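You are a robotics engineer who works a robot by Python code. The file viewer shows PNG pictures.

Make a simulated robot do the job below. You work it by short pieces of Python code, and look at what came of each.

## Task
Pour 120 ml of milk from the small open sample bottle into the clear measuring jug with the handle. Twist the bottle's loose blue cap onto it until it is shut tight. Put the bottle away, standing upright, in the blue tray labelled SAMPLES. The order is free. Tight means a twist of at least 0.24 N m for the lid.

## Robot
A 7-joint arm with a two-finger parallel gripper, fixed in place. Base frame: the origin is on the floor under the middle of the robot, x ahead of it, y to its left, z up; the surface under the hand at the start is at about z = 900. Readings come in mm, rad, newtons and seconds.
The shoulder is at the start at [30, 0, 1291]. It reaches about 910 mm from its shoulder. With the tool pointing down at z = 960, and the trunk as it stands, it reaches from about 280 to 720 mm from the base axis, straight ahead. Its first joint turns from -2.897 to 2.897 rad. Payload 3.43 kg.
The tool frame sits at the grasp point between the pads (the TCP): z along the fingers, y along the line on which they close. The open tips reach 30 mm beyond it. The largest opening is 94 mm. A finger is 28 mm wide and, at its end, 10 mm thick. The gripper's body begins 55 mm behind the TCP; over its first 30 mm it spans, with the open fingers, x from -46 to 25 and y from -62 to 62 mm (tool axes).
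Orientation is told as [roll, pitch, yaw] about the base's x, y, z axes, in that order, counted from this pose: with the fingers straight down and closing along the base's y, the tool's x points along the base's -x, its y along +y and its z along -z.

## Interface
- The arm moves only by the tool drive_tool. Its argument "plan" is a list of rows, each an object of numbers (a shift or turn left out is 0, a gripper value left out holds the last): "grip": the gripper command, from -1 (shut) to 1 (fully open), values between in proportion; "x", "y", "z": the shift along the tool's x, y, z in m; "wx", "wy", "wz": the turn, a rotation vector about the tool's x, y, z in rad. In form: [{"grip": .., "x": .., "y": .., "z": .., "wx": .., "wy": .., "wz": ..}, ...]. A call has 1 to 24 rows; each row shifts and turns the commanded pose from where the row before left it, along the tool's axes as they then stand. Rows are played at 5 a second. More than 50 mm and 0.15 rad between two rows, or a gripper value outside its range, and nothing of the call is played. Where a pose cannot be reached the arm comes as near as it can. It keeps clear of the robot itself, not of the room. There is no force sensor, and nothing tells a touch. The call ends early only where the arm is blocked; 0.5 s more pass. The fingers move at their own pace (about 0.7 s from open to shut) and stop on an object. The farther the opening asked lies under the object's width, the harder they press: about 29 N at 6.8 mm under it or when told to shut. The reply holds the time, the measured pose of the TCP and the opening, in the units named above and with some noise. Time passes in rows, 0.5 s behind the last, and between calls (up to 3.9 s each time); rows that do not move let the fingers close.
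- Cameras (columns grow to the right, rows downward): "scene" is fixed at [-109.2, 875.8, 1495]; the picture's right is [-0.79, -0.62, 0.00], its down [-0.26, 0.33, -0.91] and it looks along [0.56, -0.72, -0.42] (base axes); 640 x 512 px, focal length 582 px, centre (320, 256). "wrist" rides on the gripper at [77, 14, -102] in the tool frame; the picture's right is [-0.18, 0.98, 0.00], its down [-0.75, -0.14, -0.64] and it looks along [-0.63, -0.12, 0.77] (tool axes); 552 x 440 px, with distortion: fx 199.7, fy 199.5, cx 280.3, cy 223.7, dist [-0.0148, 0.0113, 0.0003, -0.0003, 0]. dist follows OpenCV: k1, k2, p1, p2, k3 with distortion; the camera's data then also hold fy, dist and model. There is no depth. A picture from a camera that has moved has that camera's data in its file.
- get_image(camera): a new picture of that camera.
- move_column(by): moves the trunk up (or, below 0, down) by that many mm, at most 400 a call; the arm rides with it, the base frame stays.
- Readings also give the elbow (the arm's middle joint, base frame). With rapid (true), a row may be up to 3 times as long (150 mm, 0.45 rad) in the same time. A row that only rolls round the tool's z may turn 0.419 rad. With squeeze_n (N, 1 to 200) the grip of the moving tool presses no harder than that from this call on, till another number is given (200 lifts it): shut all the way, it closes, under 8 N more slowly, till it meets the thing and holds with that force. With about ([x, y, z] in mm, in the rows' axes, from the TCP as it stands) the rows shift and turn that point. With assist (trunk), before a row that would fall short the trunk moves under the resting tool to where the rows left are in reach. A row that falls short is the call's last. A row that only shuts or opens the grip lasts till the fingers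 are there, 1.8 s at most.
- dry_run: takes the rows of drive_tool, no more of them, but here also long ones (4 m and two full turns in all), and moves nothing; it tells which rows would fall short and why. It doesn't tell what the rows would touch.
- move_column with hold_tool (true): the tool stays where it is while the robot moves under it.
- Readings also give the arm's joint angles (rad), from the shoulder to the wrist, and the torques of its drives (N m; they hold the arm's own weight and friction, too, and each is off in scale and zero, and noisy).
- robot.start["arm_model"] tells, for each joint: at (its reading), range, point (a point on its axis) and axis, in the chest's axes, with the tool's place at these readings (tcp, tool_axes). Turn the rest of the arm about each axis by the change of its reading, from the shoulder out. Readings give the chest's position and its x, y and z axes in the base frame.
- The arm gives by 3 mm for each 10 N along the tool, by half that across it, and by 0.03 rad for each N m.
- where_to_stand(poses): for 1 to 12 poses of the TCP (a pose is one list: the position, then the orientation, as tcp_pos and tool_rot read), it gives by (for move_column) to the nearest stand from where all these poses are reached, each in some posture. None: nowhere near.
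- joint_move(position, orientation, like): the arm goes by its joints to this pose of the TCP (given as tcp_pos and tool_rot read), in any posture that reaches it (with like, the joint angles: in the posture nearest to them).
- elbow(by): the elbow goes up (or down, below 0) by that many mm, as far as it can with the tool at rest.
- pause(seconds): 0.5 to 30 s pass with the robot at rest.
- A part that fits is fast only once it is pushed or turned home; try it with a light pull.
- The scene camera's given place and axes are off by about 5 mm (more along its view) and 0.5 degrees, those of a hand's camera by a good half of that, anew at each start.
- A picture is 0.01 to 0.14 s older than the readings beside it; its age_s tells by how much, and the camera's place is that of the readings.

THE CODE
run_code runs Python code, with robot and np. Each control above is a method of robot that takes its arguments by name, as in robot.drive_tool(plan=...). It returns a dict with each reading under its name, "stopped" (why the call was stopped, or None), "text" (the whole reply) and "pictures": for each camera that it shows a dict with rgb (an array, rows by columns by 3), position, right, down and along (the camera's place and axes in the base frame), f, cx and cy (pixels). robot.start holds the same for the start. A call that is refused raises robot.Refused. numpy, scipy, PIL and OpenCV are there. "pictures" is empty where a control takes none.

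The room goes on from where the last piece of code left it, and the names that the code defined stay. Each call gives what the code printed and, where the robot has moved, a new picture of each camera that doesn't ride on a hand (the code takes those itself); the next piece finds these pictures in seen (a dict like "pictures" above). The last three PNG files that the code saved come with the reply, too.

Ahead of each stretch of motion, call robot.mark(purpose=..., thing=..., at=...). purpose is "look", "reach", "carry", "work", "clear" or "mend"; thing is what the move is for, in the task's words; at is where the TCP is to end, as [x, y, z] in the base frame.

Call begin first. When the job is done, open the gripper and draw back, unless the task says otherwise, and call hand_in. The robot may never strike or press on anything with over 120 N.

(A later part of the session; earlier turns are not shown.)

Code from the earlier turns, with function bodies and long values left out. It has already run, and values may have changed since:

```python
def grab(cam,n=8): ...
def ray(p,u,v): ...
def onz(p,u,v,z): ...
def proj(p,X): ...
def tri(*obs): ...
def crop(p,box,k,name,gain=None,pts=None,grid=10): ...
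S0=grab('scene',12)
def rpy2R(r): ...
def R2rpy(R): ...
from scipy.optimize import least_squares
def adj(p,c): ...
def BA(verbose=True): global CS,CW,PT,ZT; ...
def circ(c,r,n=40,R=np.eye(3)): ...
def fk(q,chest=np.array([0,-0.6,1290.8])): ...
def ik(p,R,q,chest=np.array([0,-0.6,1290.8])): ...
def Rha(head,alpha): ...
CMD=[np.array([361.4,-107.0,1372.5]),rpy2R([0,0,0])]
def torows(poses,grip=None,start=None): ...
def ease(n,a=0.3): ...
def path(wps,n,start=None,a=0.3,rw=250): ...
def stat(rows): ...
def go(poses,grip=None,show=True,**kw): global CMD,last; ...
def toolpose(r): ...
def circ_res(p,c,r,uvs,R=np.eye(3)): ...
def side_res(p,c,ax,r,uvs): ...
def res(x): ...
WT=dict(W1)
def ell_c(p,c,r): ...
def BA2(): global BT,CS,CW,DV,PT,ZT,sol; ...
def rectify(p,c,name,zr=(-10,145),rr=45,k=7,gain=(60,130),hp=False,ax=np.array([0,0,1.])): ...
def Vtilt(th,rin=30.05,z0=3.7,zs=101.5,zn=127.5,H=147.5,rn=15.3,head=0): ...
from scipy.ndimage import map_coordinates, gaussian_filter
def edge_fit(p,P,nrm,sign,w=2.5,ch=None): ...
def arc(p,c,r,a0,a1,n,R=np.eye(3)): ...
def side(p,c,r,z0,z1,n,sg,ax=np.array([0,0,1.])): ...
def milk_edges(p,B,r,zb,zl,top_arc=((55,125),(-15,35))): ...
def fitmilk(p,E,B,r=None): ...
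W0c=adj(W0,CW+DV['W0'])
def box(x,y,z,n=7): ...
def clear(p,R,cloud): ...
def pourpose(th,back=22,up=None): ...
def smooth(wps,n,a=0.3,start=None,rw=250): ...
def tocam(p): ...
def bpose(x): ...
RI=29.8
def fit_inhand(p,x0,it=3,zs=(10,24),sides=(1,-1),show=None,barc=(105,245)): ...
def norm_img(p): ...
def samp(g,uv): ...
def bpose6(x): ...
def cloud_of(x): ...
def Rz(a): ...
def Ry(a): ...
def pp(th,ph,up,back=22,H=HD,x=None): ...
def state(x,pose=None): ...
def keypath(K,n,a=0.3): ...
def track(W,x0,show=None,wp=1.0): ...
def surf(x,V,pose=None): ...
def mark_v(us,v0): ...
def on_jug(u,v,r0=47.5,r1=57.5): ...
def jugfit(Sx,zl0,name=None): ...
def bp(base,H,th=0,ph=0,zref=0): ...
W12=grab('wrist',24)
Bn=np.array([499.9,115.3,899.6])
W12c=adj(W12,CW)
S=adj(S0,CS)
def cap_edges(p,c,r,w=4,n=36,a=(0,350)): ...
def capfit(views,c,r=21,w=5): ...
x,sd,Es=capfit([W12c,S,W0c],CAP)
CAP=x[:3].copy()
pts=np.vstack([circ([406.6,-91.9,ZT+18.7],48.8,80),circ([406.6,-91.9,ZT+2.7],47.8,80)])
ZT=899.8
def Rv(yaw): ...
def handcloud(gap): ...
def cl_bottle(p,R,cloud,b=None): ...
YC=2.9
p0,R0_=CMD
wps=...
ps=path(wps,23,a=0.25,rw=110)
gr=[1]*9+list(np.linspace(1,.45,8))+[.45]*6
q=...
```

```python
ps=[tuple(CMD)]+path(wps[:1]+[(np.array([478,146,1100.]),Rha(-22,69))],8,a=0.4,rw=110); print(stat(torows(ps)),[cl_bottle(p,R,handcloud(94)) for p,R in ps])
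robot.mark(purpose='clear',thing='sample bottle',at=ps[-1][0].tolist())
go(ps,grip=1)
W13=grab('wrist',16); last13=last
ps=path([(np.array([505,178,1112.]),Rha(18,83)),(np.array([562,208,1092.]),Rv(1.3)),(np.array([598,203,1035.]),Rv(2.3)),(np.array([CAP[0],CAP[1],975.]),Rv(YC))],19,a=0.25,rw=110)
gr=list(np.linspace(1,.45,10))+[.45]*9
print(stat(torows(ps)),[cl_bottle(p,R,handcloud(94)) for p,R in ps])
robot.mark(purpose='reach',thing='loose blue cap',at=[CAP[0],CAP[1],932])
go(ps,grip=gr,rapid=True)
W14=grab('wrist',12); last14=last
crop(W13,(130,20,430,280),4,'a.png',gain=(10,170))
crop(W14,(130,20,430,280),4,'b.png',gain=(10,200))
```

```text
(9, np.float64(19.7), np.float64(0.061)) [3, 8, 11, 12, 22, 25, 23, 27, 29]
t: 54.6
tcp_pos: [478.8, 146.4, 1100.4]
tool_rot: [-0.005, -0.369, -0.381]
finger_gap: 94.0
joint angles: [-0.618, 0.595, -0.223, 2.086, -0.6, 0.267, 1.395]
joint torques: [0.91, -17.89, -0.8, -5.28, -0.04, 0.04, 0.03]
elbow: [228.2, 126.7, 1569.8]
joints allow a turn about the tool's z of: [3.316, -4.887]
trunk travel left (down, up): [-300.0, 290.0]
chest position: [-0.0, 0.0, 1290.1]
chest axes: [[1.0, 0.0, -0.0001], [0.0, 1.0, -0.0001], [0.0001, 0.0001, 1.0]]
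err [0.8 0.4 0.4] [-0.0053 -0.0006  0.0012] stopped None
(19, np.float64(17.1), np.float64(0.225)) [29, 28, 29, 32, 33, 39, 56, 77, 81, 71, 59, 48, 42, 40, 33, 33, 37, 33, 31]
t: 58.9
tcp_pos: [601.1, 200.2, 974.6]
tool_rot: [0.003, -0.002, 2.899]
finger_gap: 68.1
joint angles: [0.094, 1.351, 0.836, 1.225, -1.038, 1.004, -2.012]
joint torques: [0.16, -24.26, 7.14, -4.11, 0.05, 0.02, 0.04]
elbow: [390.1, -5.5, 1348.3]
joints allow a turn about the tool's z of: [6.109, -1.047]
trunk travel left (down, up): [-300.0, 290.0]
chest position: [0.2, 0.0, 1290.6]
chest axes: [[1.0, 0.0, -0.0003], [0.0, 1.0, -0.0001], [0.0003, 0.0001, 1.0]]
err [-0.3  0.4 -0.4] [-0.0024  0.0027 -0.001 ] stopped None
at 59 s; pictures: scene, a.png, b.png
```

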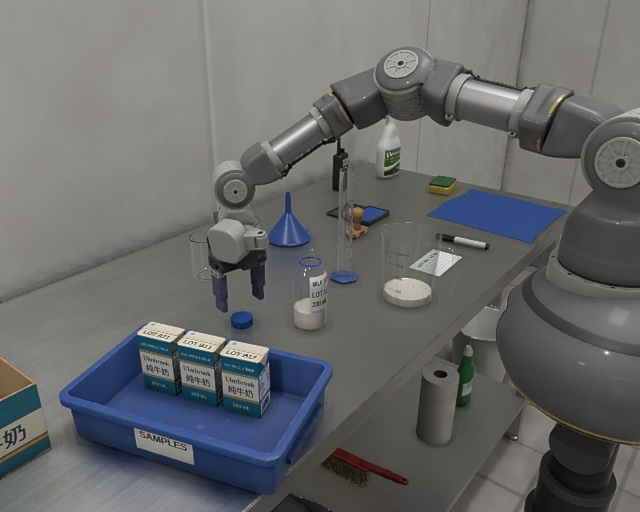

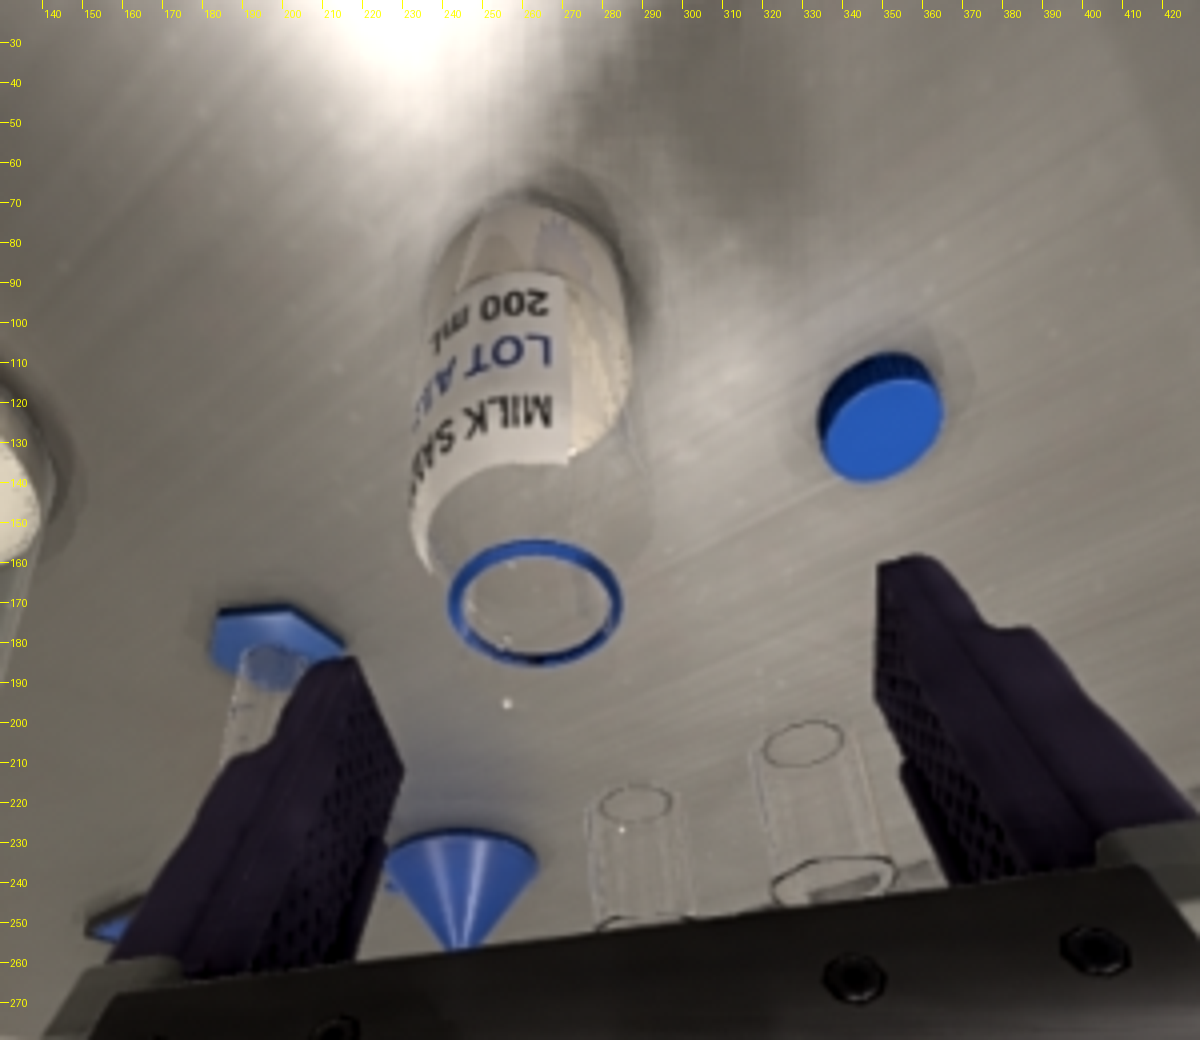

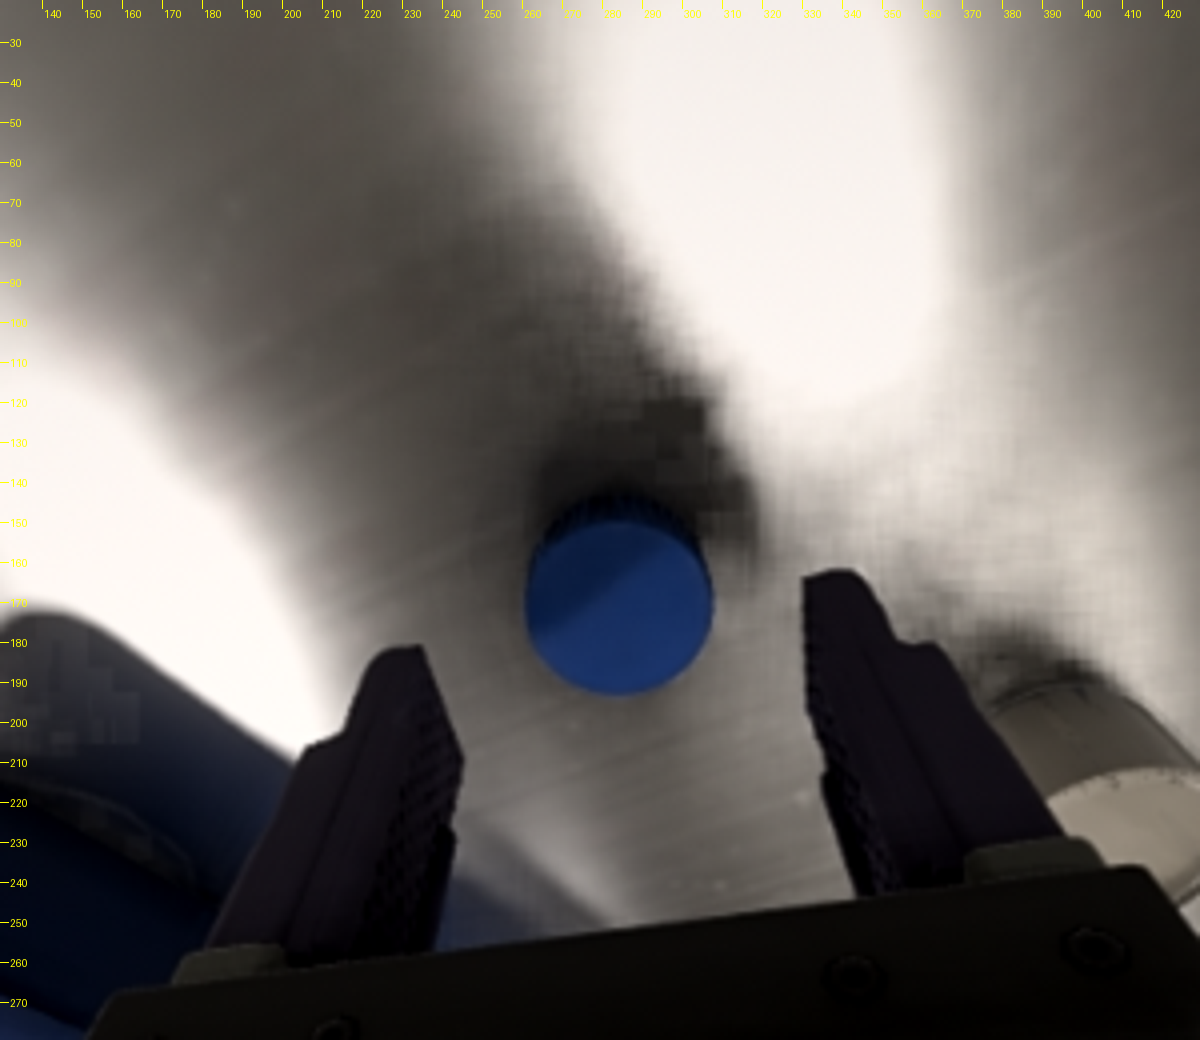

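```python
W13c=adj(W13,CW); W14c=adj(W14,CW); S14=grab('scene',16); S14c=adj(S14,CS)
def logb(p):
    q=dict(p); q['rgb']=np.log(np.asarray(p['rgb'],float)+10)*80; return q
x,sd,Es=capfit([W12c,W13c,logb(W14c),S],CAP,20.7,w=3); print(x,sd)
for nm,p,E in zip(('W12','W13','W14','S'),(W12c,W13c,W14c,S),Es):
    o=least_squares(lambda y:circ_res(p,[y[0],y[1],x[2]],y[2],E),[600,200,21],loss='soft_l1',f_scale=.3); print(nm,len(E),o.x.round(2),o.fun.std().round(2))
crop(W14,(250,130,320,200),12,'a.png',gain=(0,150),pts=np.vstack([Es[2],proj(W14c,circ([x[0],x[1],899.8],x[3]))]))
def ringfit(p,c,z=ZT+131.3,w=3):
    y=np.array([c[0],c[1],21.])
    for k in range(3):
        E=cap_edges(p,[y[0],y[1],z],y[2],w if k==0 else 1.5)
        o=least_squares(lambda y:circ_res(p,[y[0],y[1],z],y[2],E),y,loss='soft_l1',f_scale=.3); y=o.x
    return y.round(2),o.fun.std().round(2),E
for z in(1030,1031,1032):
    print(z,ringfit(W13c,Bn,z)[:2],ringfit(S14c,Bn,z)[:2])
crop(W13,(230,140,300,210),12,'b.png',gain=(30,170),pts=np.vstack([ringfit(W13c,Bn)[2],proj(W13c,circ(Bn+[0,0,148],17.5))]))
print(W14['position'],toolpose(last)[0]+toolpose(last)[1]@WT['position'])
```

```text
[599.3440048  199.65808931 916.61310742  20.46104462] 0.6081692227045178
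W12 36 [599.12 199.58  20.48] 0.15
W13 36 [601.42 199.8   20.55] 0.14
W14 35 [599.06 199.44  20.43] 0.41
S 36 [599.22 202.03  20.69] 0.14
1030 (array([504.23, 113.49,  21.89]), np.float64(0.24)) (array([501.48, 115.15,  22.23]), np.float64(0.6))
1031 (array([503.37, 114.11,  21.73]), np.float64(0.24)) (array([500.17, 116.78,  22.18]), np.float64(0.6))
1032 (array([502.5 , 114.71,  21.58]), np.float64(0.23)) (array([498.86, 118.41,  22.13]), np.float64(0.6))
[ 672.3  167.3 1074. ] [ 674.20705093  167.58505967 1075.08534605]
at 59 s; pictures: a.png, b.png
```

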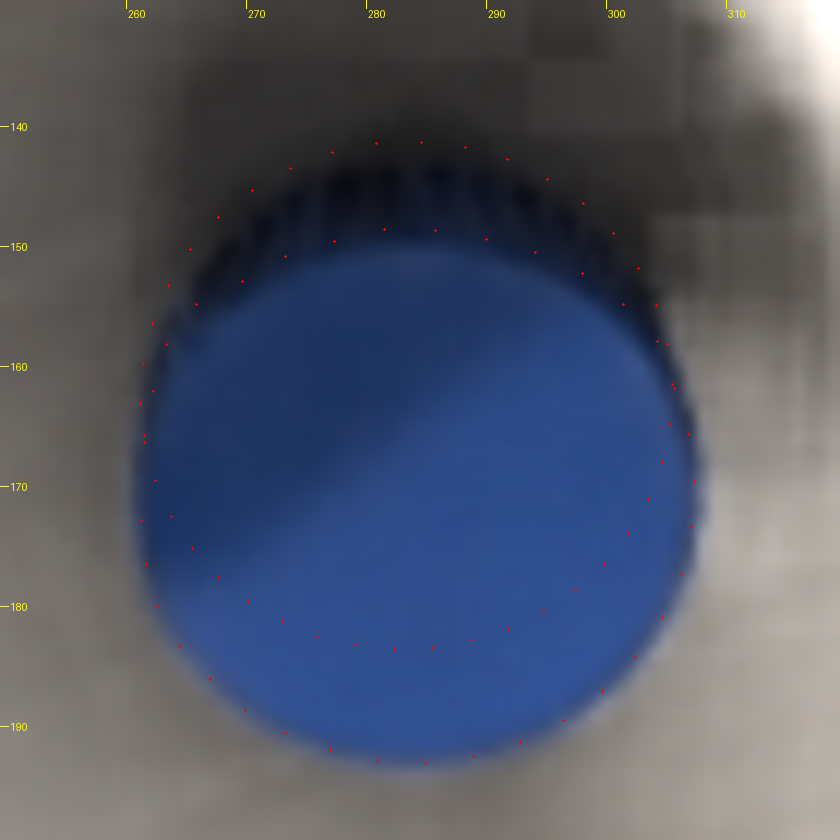

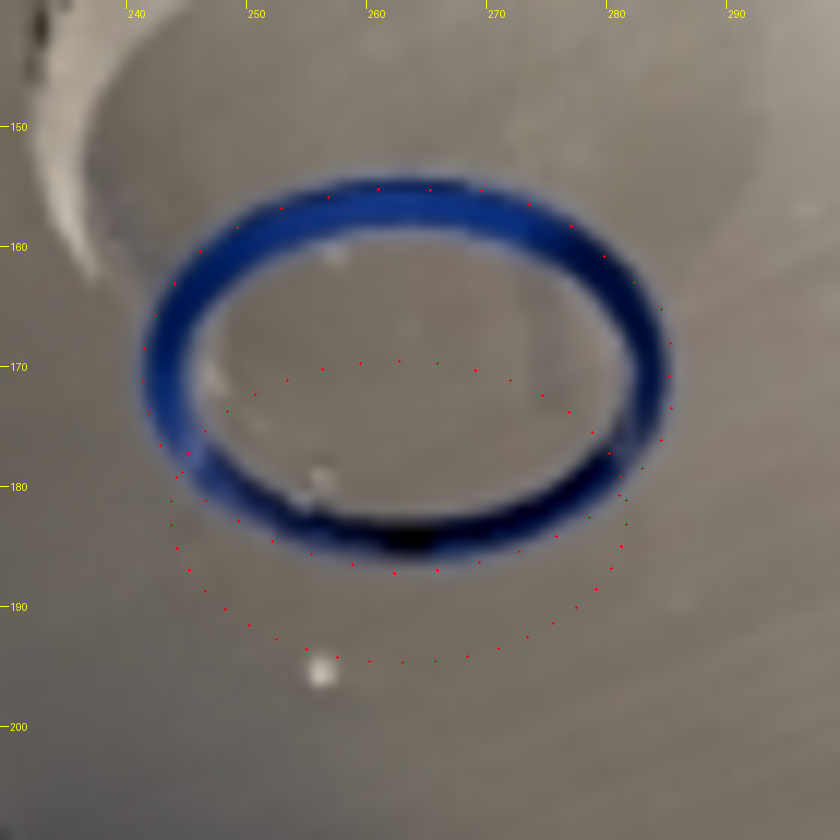

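```python
p=tocam(W14)
def cap_tool(W,z,r=20.6,c=(0,0),arcs=((0,350),),w=3,fixr=False):
    p=tocam(W); y=np.array([c[0],c[1],r])
    for k in range(3):
        E=np.vstack([edge_fit(p,*arc(p,[y[0],y[1],z],y[2],*a,30),-1,w=w if k==0 else 1.5,ch=[-0.7,-0.2,1.0]) for a in arcs]); E=E[E[:,2]>2,:2]
        o=least_squares(lambda y:circ_res(p,[y[0],y[1],z],y[2],E),y,loss='soft_l1',f_scale=.3); y=o.x
    return y.round(2),o.fun.std().round(2),E
for z in(58.5,59.5,60.5): print(z,cap_tool(W14,z)[:2])
crop(W14,(250,130,320,200),12,'a.png',gain=(0,150),pts=cap_tool(W14,59.5)[2])
# fingertips at this opening
for X in[(14,34,30),(-14,34,30),(14,-34,30),(-14,-34,30)]: print(X,proj(p,np.array(X,float)))
crop(W14,(215,150,350,225),8,'b.png',gain=(0,200),pts=proj(p,np.array([(14,34,30),(-14,34,30),(14,-34,30),(-14,-34,30)],float)))
# the same for the ring / cap from the earlier picture, with the commanded pose
def camat(W,pos,R):
    q=tocam(W); q=dict(q); q['position']=pos+R@q['position']
    for k in('right','down','along'): q[k]=R@q[k]
    return q
for nm,Wx,(pos,R) in(('13 read',W13,toolpose(last13)),('13 cmd',W13,(np.array([478,146,1100.]),Rha(-22,69)))):
    q=camat(Wx,pos,R); E=cap_edges(q,[600.5,200,915.3],20.6); o=least_squares(lambda y:circ_res(q,[y[0],y[1],915.3],y[2],E),[600,200,21]); print(nm,o.x.round(2),ringfit(q,Bn,1030.5)[:2])
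```

```text
58.5 (array([-1.12,  0.18, 20.43]), np.float64(0.2))
59.5 (array([-1.6 ,  0.11, 20.55]), np.float64(0.2))
60.5 (array([-2.08,  0.04, 20.68]), np.float64(0.2))
(14, 34, 30) [[328.64846162 163.28872097]]
(-14, 34, 30) [[329.90733703 196.91845301]]
(14, -34, 30) [[235.11108542 179.75614877]]
(-14, -34, 30) [[246.33959834 209.92523867]]
13 read [600.76 199.39  20.49] (array([502.16, 114.52,  21.5 ]), np.float64(0.23))
13 cmd [599.76 199.84  20.47] (array([500.79, 114.82,  21.39]), np.float64(0.23))
at 59 s; pictures: a.png, b.png
```

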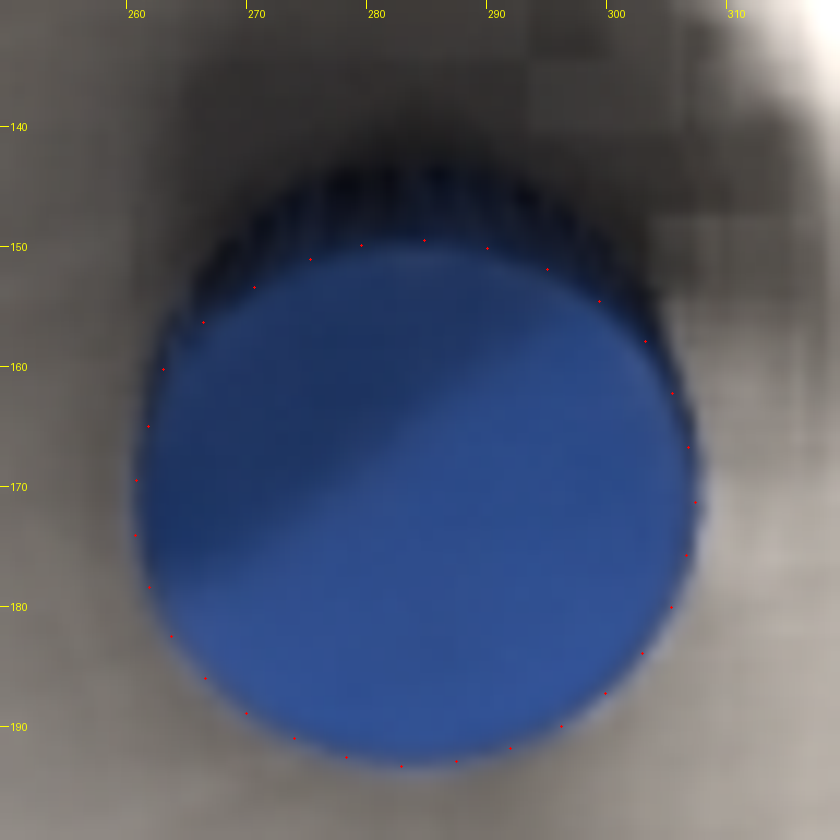

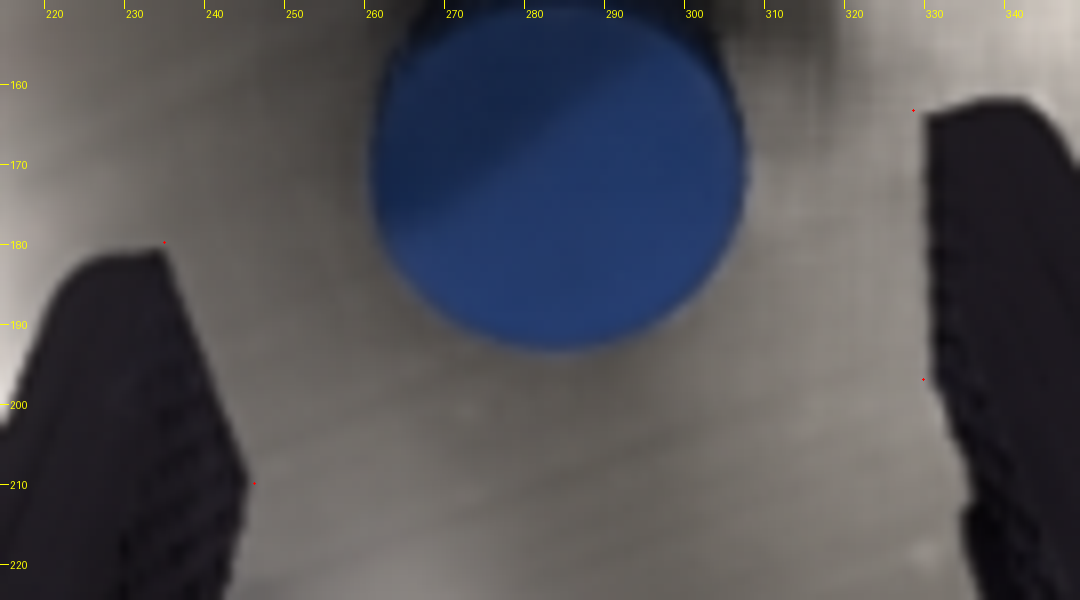

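```python
Gc=np.array([600.0,200.1,931.8])
ps=path([(Gc,Rv(YC))],6,a=.5); print(stat(torows(ps)))
robot.mark(purpose='reach',thing='loose blue cap',at=Gc.tolist())
go(ps+[ps[-1]],grip=[.45,.45,.4,.3,.2,.1,-1])
W15=grab('wrist',12); last15=last
zc=last['tcp_pos'][2]-915.3
for z in(zc-1,zc,zc+1): print(z,cap_tool(W15,z,arcs=((-50,50),(130,230)))[:2])
crop(W15,(230,140,350,250),9,'a.png',gain=(0,150),pts=cap_tool(W15,zc,arcs=((-50,50),(130,230)))[2])
```

```text
(6, np.float64(10.8), np.float64(0.0))
t: 61.5
tcp_pos: [600.4, 200.9, 931.9]
tool_rot: [-0.001, -0.001, 2.898]
finger_gap: 40.5
joint angles: [0.07, 1.422, 0.798, 1.185, -1.059, 0.946, -2.011]
joint torques: [0.23, -24.44, 7.13, -4.05, 0.11, 0.06, 0.07]
elbow: [394.6, 1.3, 1318.6]
joints allow a turn about the tool's z of: [6.109, -1.047]
trunk travel left (down, up): [-300.0, 290.0]
chest position: [0.2, 0.0, 1290.6]
chest axes: [[1.0, 0.0, -0.0003], [0.0, 1.0, -0.0001], [0.0003, 0.0001, 1.0]]
err [0.4 0.8 0.1] [ 0.0012  0.0007 -0.002 ] stopped None
15.600000000000023 (array([ 1.  ,  0.37, 20.46]), np.float64(0.13))
16.600000000000023 (array([ 0.36,  0.26, 20.64]), np.float64(0.13))
17.600000000000023 (array([-0.28,  0.17, 20.81]), np.float64(0.13))
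at 62 s; pictures: scene, a.png
```

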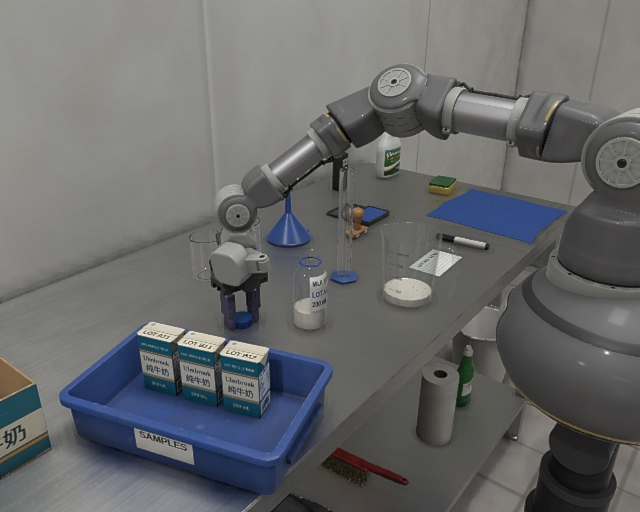

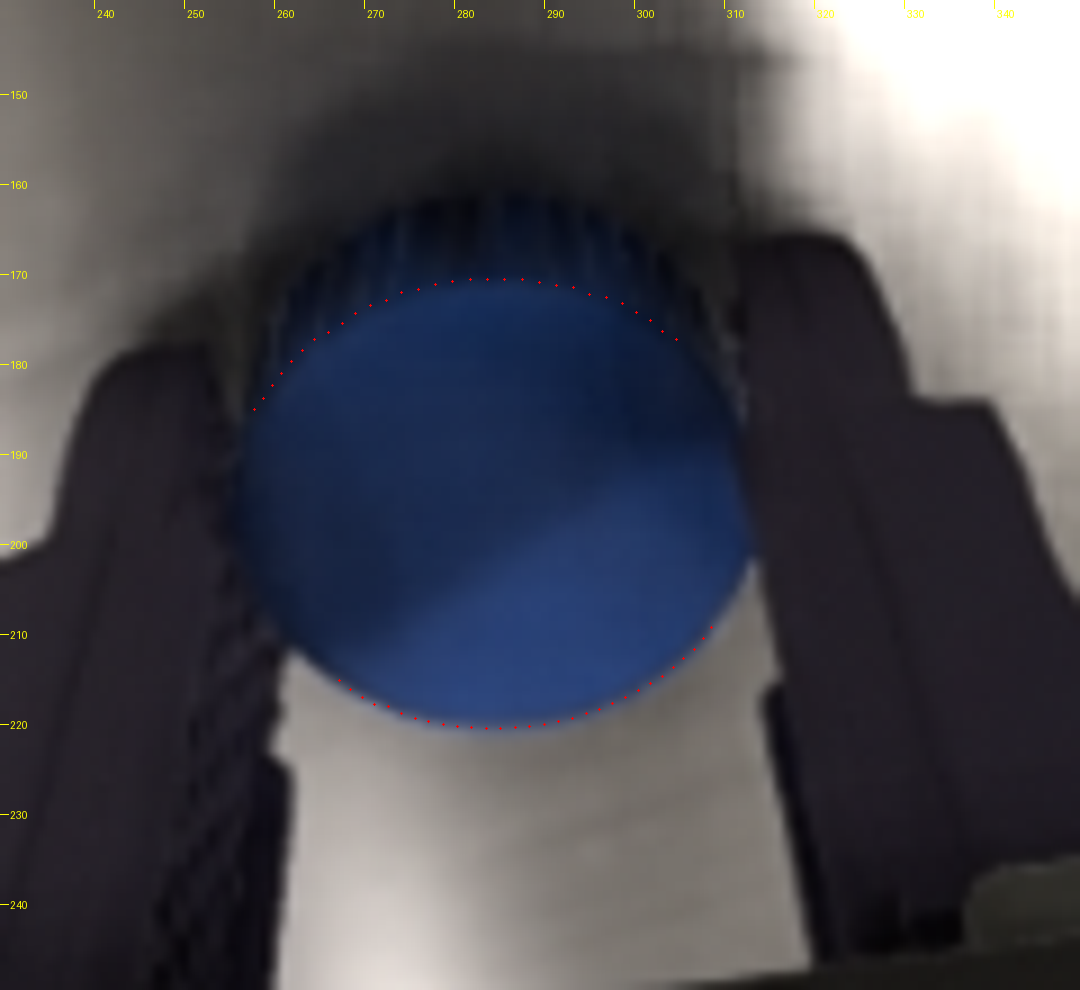

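```python
Bn=np.array([500.2,115.1,ZT])
HOV=np.array([Bn[0],Bn[1],1097.])
ps=path([(np.array([598,198,1010.]),Rv(YC)),(np.array([570,175,1095.]),Rv(YC)),(np.array([522,134,1110.]),Rv(YC)),(HOV,Rv(YC))],15,a=.35)
capc=np.vstack([circ([0,0,32],21),circ([0,0,17],21)])
print(stat(torows(ps)),[cl_bottle(p,R,np.vstack([handcloud(41),capc])) for p,R in ps])
robot.mark(purpose='carry',thing='blue cap onto the sample bottle',at=[Bn[0],Bn[1],1066])
go(ps)
W16=grab('wrist',16); S16=grab('scene',16); last16=last
print(cap_tool(W16,16.6,arcs=((-50,50),(130,230)))[:2])
p=tocam(W16); zr=1097-(ZT+131)
crop(W16,(230,110,350,230),9,'a.png',gain=(0,170),pts=proj(p,np.vstack([circ([0,0,zr],21.3),circ([0,0,1097-ZT-147.5],17.5)])))
crop(S16,(275,205,345,300),11,'b.png',gain=(20,190),pts=proj(S,np.vstack([circ(Bn+[0,0,131],21.3),circ(HOV-[0,0,32],20.6)])))
```

```text
(15, np.float64(27.4), np.float64(0.0)) [20, 20, 24, 31, 35, 47, 57, 54, 45, 34, 30, 30, 25, 19, 17]
t: 65.0
tcp_pos: [500.0, 116.3, 1097.0]
tool_rot: [0.0, -0.001, 2.898]
finger_gap: 40.5
joint angles: [0.433, 0.934, 0.953, 1.84, -0.97, 0.916, -1.909]
joint torques: [1.03, -18.78, 7.22, -4.08, 0.15, 0.06, 0.03]
elbow: [319.7, -101.8, 1489.7]
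joints allow a turn about the tool's z of: [6.283, -1.222]
trunk travel left (down, up): [-300.0, 290.0]
chest position: [0.2, 0.0, 1290.0]
chest axes: [[1.0, 0.0, -0.0003], [0.0, 1.0, -0.0001], [0.0003, 0.0001, 1.0]]
err [-0.2  1.2  0. ] [ 0.0002  0.001  -0.002 ] stopped None
(array([ 0.57,  0.13, 20.71]), np.float64(0.32))
at 65 s; pictures: scene, a.png, b.png
```

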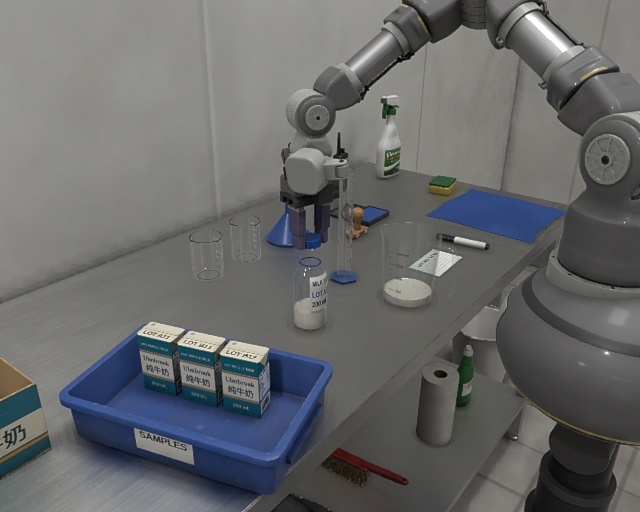

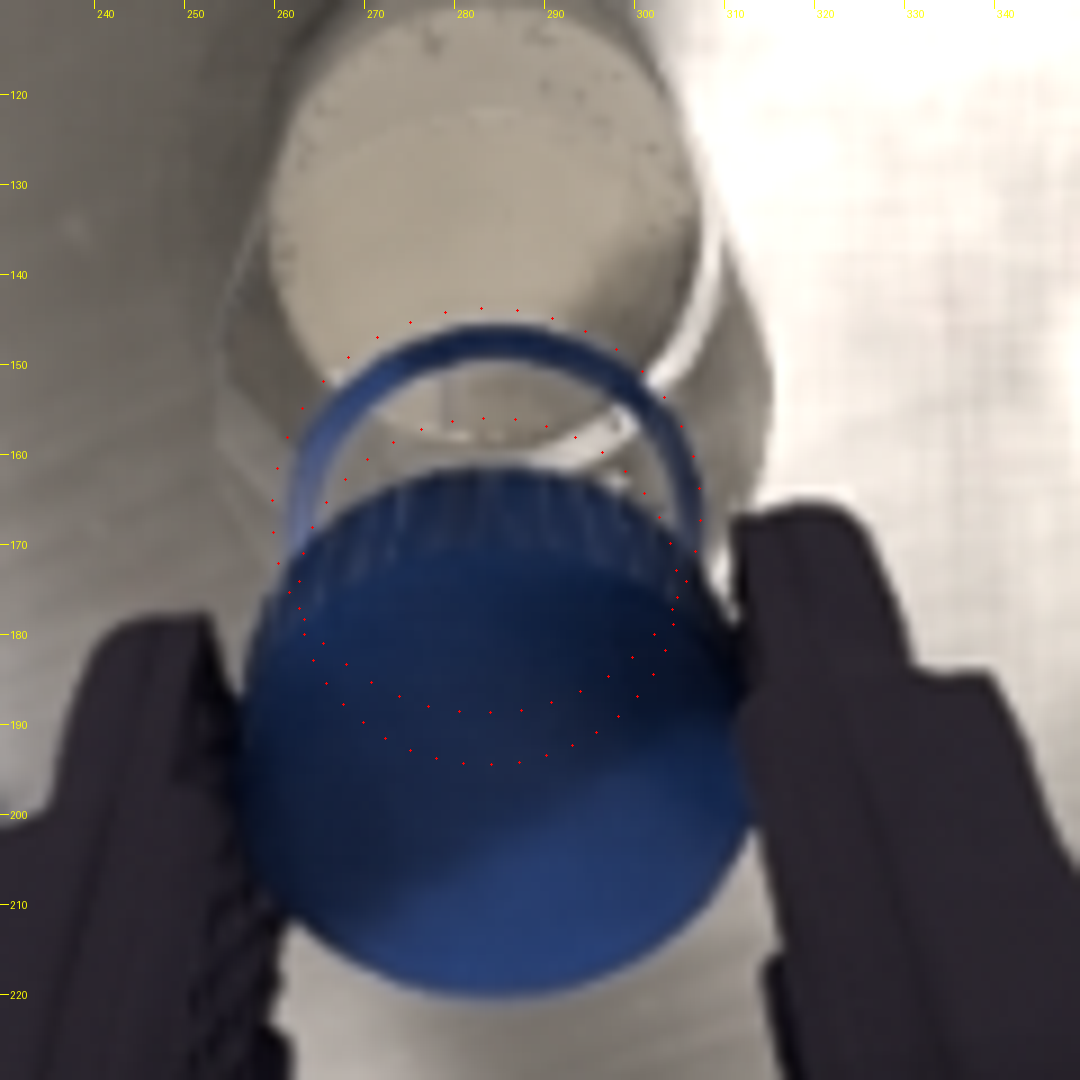

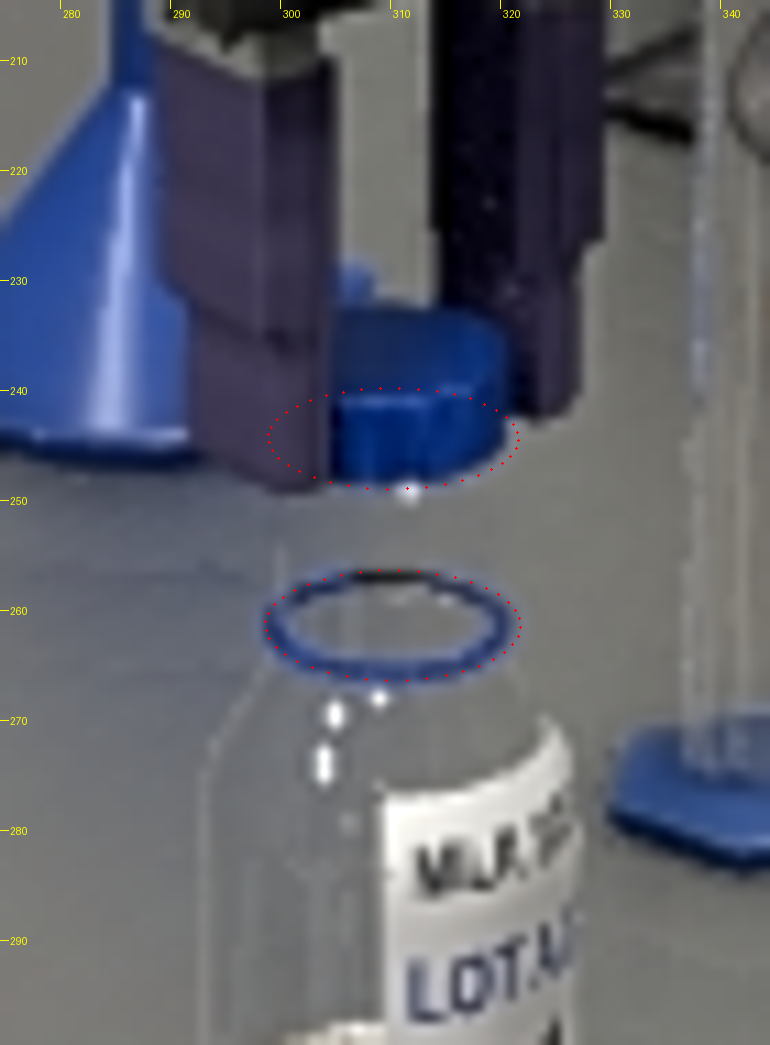

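```python
def ring_mid(p,c,r,a0,a1,n=30,w=4):
    P,N=arc(p,c,r,a0,a1,n); g=np.asarray(p['rgb'],float); g=(g[...,2]-g[...,0]); t=np.arange(-w,w+.01,.1); out=[]
    for q,nn in zip(P,N):
        xy=q+t[:,None]*nn; v=map_coordinates(g,[xy[:,1],xy[:,0]],order=1); v=np.clip(v-0.5*v.max(),0,None); out.append((xy*v[:,None]).sum(0)/v.sum())
    return np.array(out)
p=tocam(W16)
E=ring_mid(p,[-1.5,.5,66],19.3,-85,85)
for z in(65,66,67):
    o=least_squares(lambda y:circ_res(p,[y[0],y[1],z],y[2],E),[0,0,19.5],loss='soft_l1',f_scale=.3); print('ring',z,o.x.round(2),o.fun.std().round(2))
    o=least_squares(lambda y:circ_res(p,[y[0],y[1],z],19.4,E),[0,0],loss='soft_l1',f_scale=.3); print('   fixed r',o.x.round(2),o.fun.std().round(2))
q=camat(W13,np.array([478.4,146.2,1100.2]),Rha(-22,69)); E13=ring_mid(q,[501,114.8,1030.8],19.4,0,350)
for z in(1030,1031,1032):
    o=least_squares(lambda y:circ_res(q,[y[0],y[1],z],y[2],E13),[500,115,19.5],loss='soft_l1',f_scale=.3); print('W13',z,o.x.round(2))
Sx=adj(S16,CS); ES=ring_mid(Sx,[500,115,1030.8],19.4,0,350,w=2)
for z in(1030,1031,1032):
    o=least_squares(lambda y:circ_res(Sx,[y[0],y[1],z],y[2],ES),[500,115,19.5],loss='soft_l1',f_scale=.3); print('S',z,o.x.round(2))
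crop(W16,(245,95,325,185),11,'a.png',gain=(20,200),pts=np.vstack([E,proj(p,circ([-1.3,.6,1097-ZT-36.5],RI))]))
```

```text
ring 65 [-0.7   0.88 19.16] 0.29
   fixed r [-1.    0.85] 0.34
ring 66 [-1.16  0.81 19.27] 0.29
   fixed r [-1.32  0.79] 0.31
ring 67 [-1.62  0.75 19.39] 0.29
   fixed r [-1.64  0.74] 0.29
W13 1030 [501.13 114.9   19.33]
W13 1031 [500.27 115.5   19.19]
W13 1032 [499.42 116.1   19.05]
S 1030 [502.15 114.06  18.83]
S 1031 [500.84 115.69  18.79]
S 1032 [499.54 117.32  18.75]
at 65 s; pictures: a.png
```

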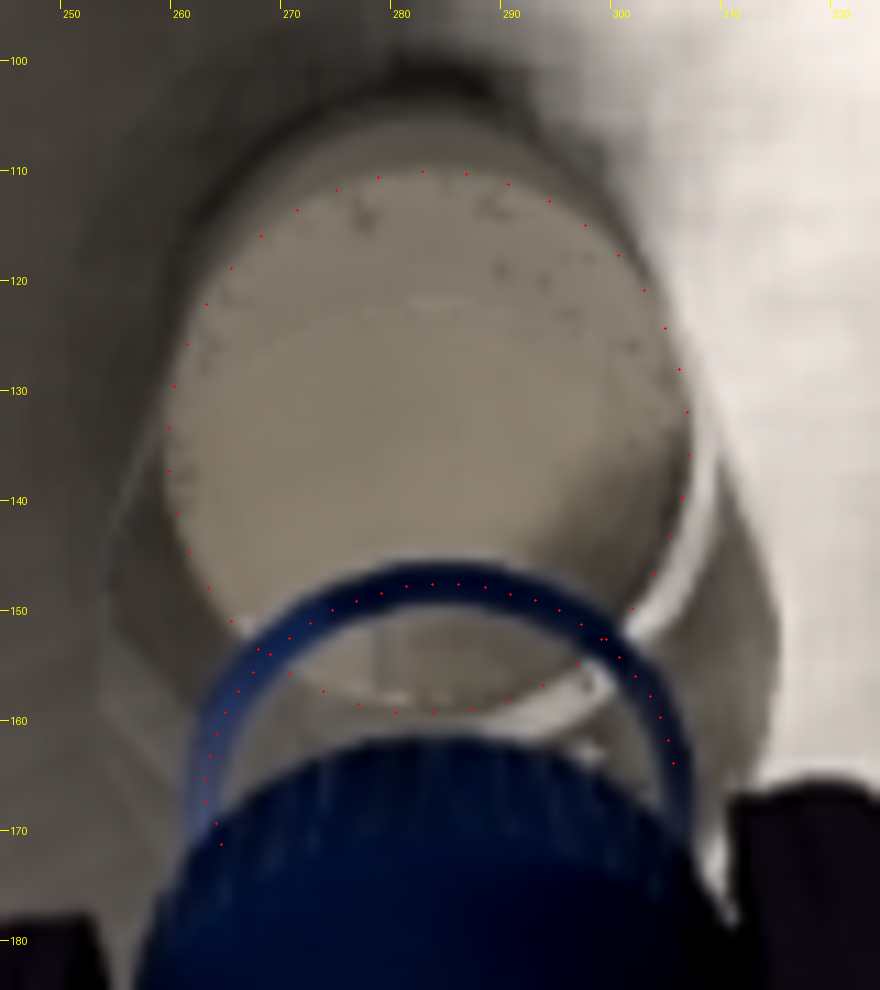

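```python
AXY=np.array([498.9,115.0])
def at(z,yaw): return np.array([AXY[0],AXY[1],z]),Rv(yaw)
ps=[at(z,YC) for z in(1095,1090,1084,1079,1075,1072,1070,1069)]
robot.mark(purpose='carry',thing='blue cap onto the sample bottle',at=ps[-1][0].tolist())
go(ps)
W17=grab('wrist',10); S17=grab('scene',12); last17=last
print(cap_tool(W17,16.6,arcs=((-50,50),(130,230)))[:2])
crop(W17,(230,110,350,230),9,'a.png',gain=(0,170))
crop(S17,(275,225,345,340),9,'b.png',gain=(20,190))
```

```text
t: 66.8
tcp_pos: [499.6, 114.6, 1069.2]
tool_rot: [-0.001, 0.001, 2.898]
finger_gap: 40.5
joint angles: [0.417, 0.983, 0.92, 1.847, -1.031, 0.88, -1.869]
joint torques: [0.61, -18.21, 6.29, -2.87, 0.11, 0.02, 0.09]
elbow: [329.8, -101.5, 1470.3]
joints allow a turn about the tool's z of: [6.283, -1.222]
trunk travel left (down, up): [-300.0, 290.0]
chest position: [-0.3, -0.3, 1290.3]
chest axes: [[1.0, 0.0, 0.0001], [0.0, 1.0, 0.0001], [-0.0001, -0.0001, 1.0]]
err [ 0.7 -0.4  0.2] [ 0.0007 -0.0012 -0.002 ] stopped None
(array([ 0.47, -0.11, 20.7 ]), np.float64(0.38))
at 67 s; pictures: scene, a.png, b.png
```

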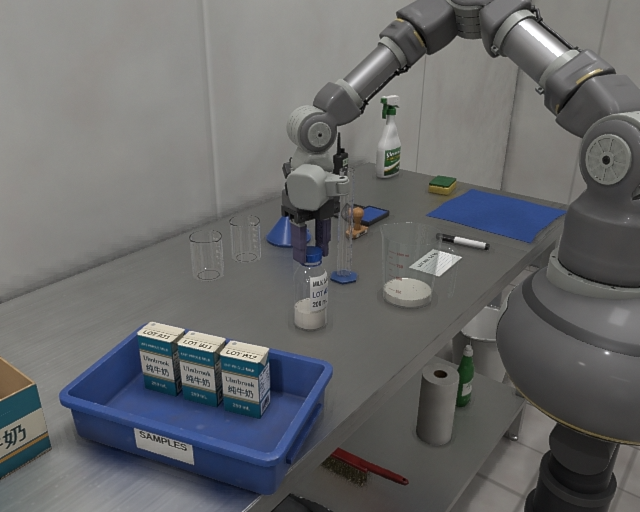

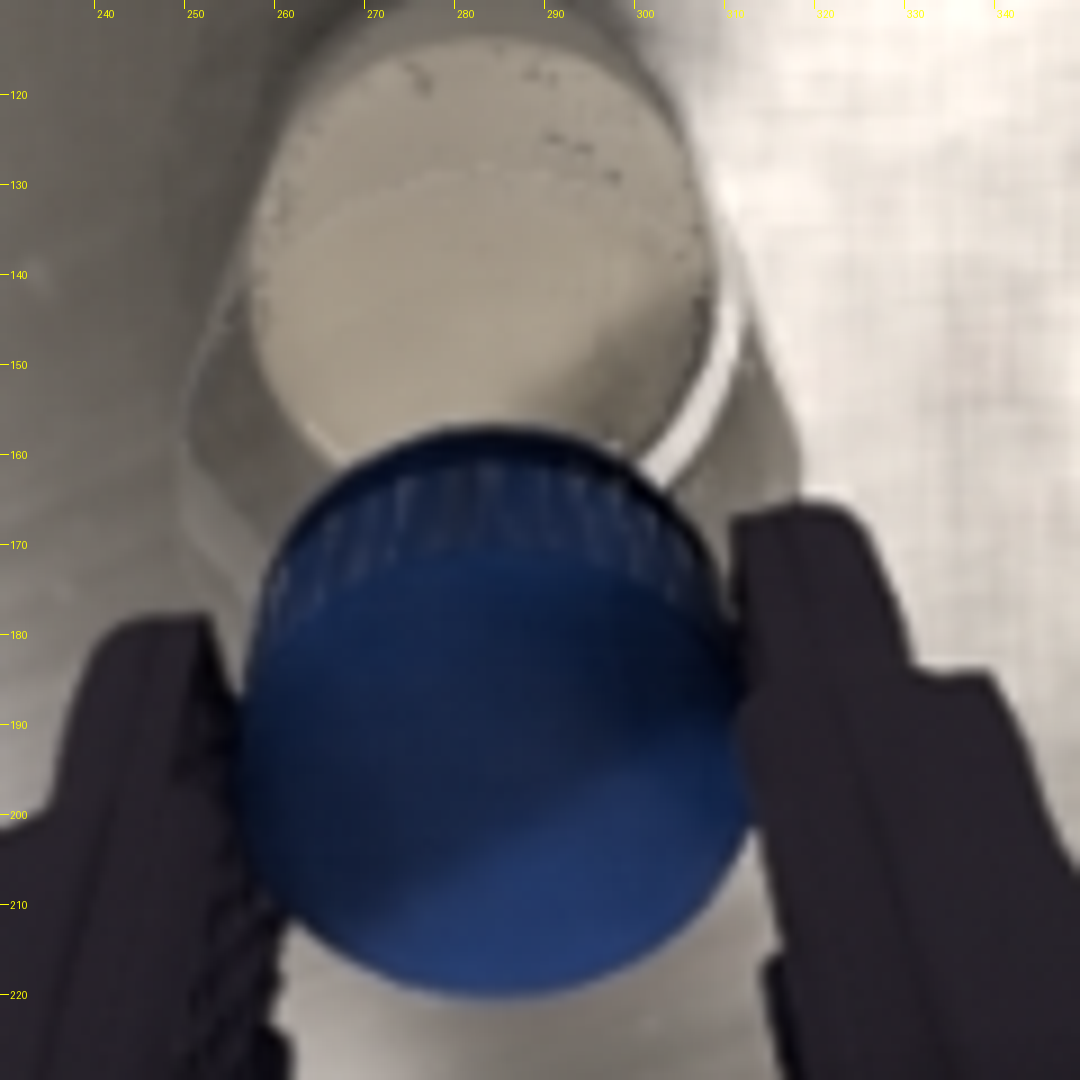

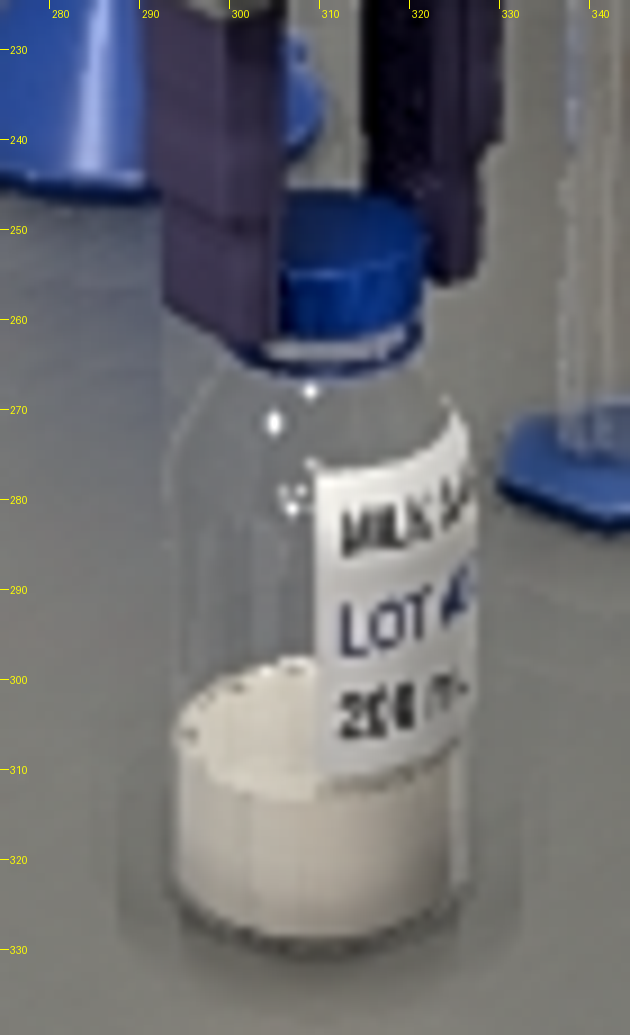

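```python
AXY=np.array([499.1,115.1])
e=ease(13,.25); TURN=3.0
ps=[at(1067,YC),at(1065.5,YC)]+[at(1065.5-2.5*k,YC-TURN*k) for k in e]; print(stat(torows(ps)))
robot.mark(purpose='work',thing='twist the blue cap onto the sample bottle',at=ps[-1][0].tolist())
go(ps,rapid=True); YAW=YC-TURN
W18=grab('wrist',10); S18=grab('scene',12); last18=last
print(cap_tool(W18,16.6,arcs=((-50,50),(130,230)))[:2])
crop(W18,(230,110,350,230),9,'a.png',gain=(0,170))
crop(S18,(275,225,345,340),9,'b.png',gain=(20,190))
```

```text
(15, np.float64(2.0), np.float64(0.281))
t: 70.3
tcp_pos: [499.2, 115.7, 1066.9]
tool_rot: [-0.003, -0.002, -0.095]
finger_gap: 40.5
joint angles: [-0.033, 0.75, 0.276, 1.841, -0.344, 0.593, 0.62]
joint torques: [-0.48, -13.84, 1.87, -2.01, 0.28, -0.22, 0.13]
elbow: [303.4, 17.2, 1534.4]
joints allow a turn about the tool's z of: [3.491, -4.189]
trunk travel left (down, up): [-300.0, 290.0]
chest position: [-0.2, -0.5, 1289.7]
chest axes: [[1.0, -0.0001, 0.0005], [0.0001, 1.0, 0.0003], [-0.0005, -0.0003, 1.0]]
err [0.1 0.6 3.9] [-0.0032 -0.0017  0.005 ] stopped None
(array([ 0.96,  0.61, 20.24]), np.float64(0.34))
at 70 s; pictures: scene, a.png, b.png
```

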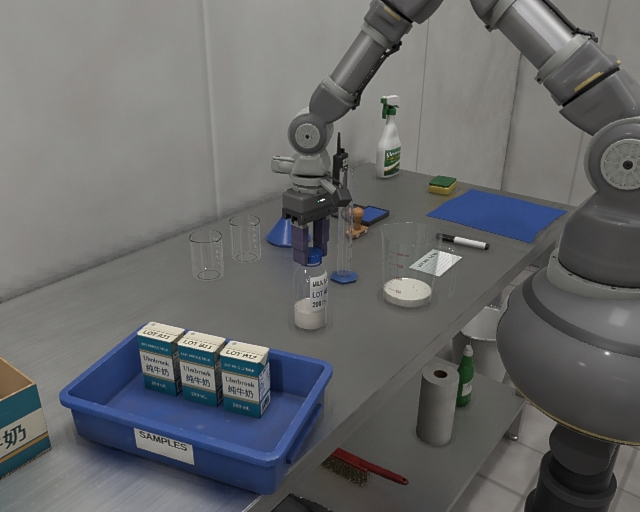

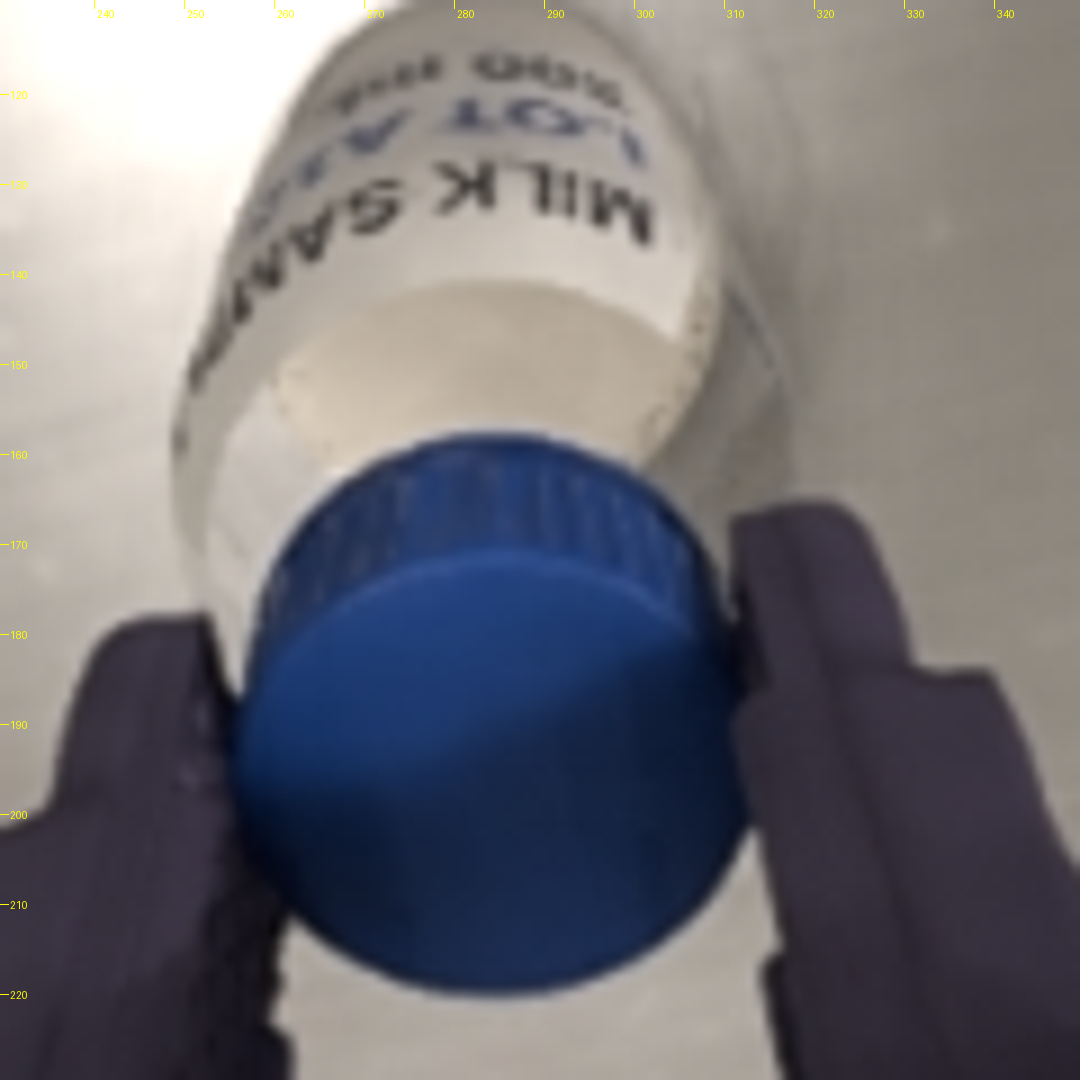

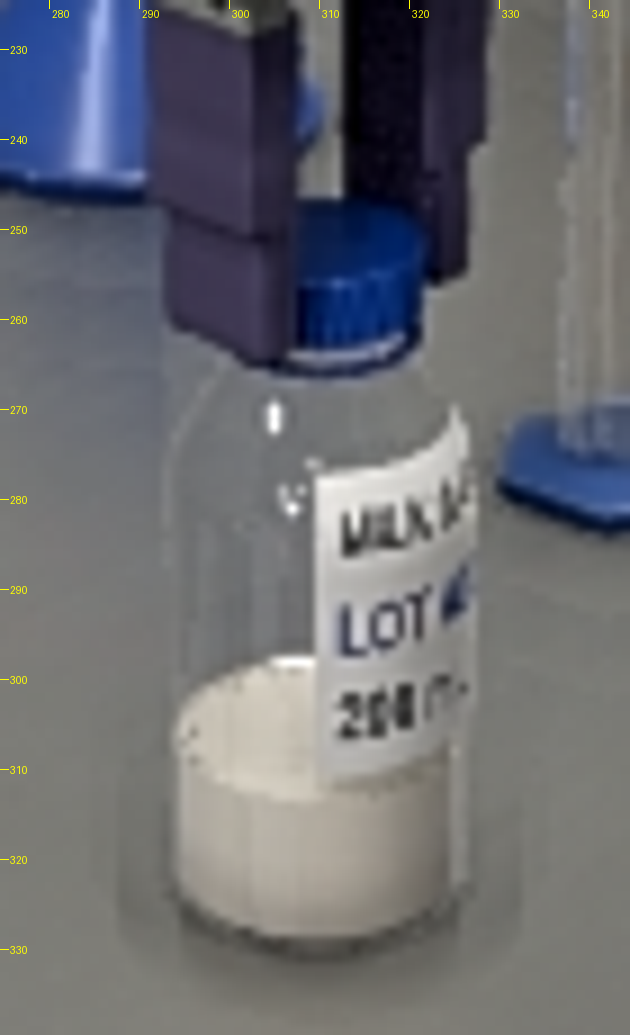

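```python
e=ease(11,.3); TURN=2.0
ps=[at(1063-4.5*k,YAW-TURN*k) for k in e]; print(stat(torows(ps)))
robot.mark(purpose='work',thing='twist the blue cap onto the sample bottle',at=[499,115,1066])
go(ps,rapid=True); YAW-=TURN
W19=grab('wrist',10); S19=grab('scene',12); last19=last
print(cap_tool(W19,16.6,arcs=((-50,50),(130,230)))[:2])
crop(W19,(230,110,350,230),9,'a.png',gain=(0,170))
crop(S19,(275,225,345,340),9,'b.png',gain=(20,190))
```

```text
(11, np.float64(0.5), np.float64(0.232))
t: 73.0
tcp_pos: [500.4, 116.1, 1067.4]
tool_rot: [0.0, -0.001, -2.09]
finger_gap: 40.5
joint angles: [-0.412, 0.749, -0.225, 1.84, 0.279, 0.585, 2.101]
joint torques: [0.21, -9.78, -0.13, -0.7, 0.26, -0.15, 0.27]
elbow: [286.1, 102.3, 1532.6]
joints allow a turn about the tool's z of: [1.571, -6.283]
trunk travel left (down, up): [-300.0, 290.0]
chest position: [-1.6, -0.9, 1290.6]
chest axes: [[1.0, 0.0, 0.001], [0.0, 1.0, 0.0002], [-0.001, -0.0002, 1.0]]
err [1.3 1.  8.9] [-0.0009  0.0005  0.01  ] stopped None
(array([ 0.85,  0.25, 20.71]), np.float64(0.43))
at 73 s; pictures: scene, a.png, b.png
```

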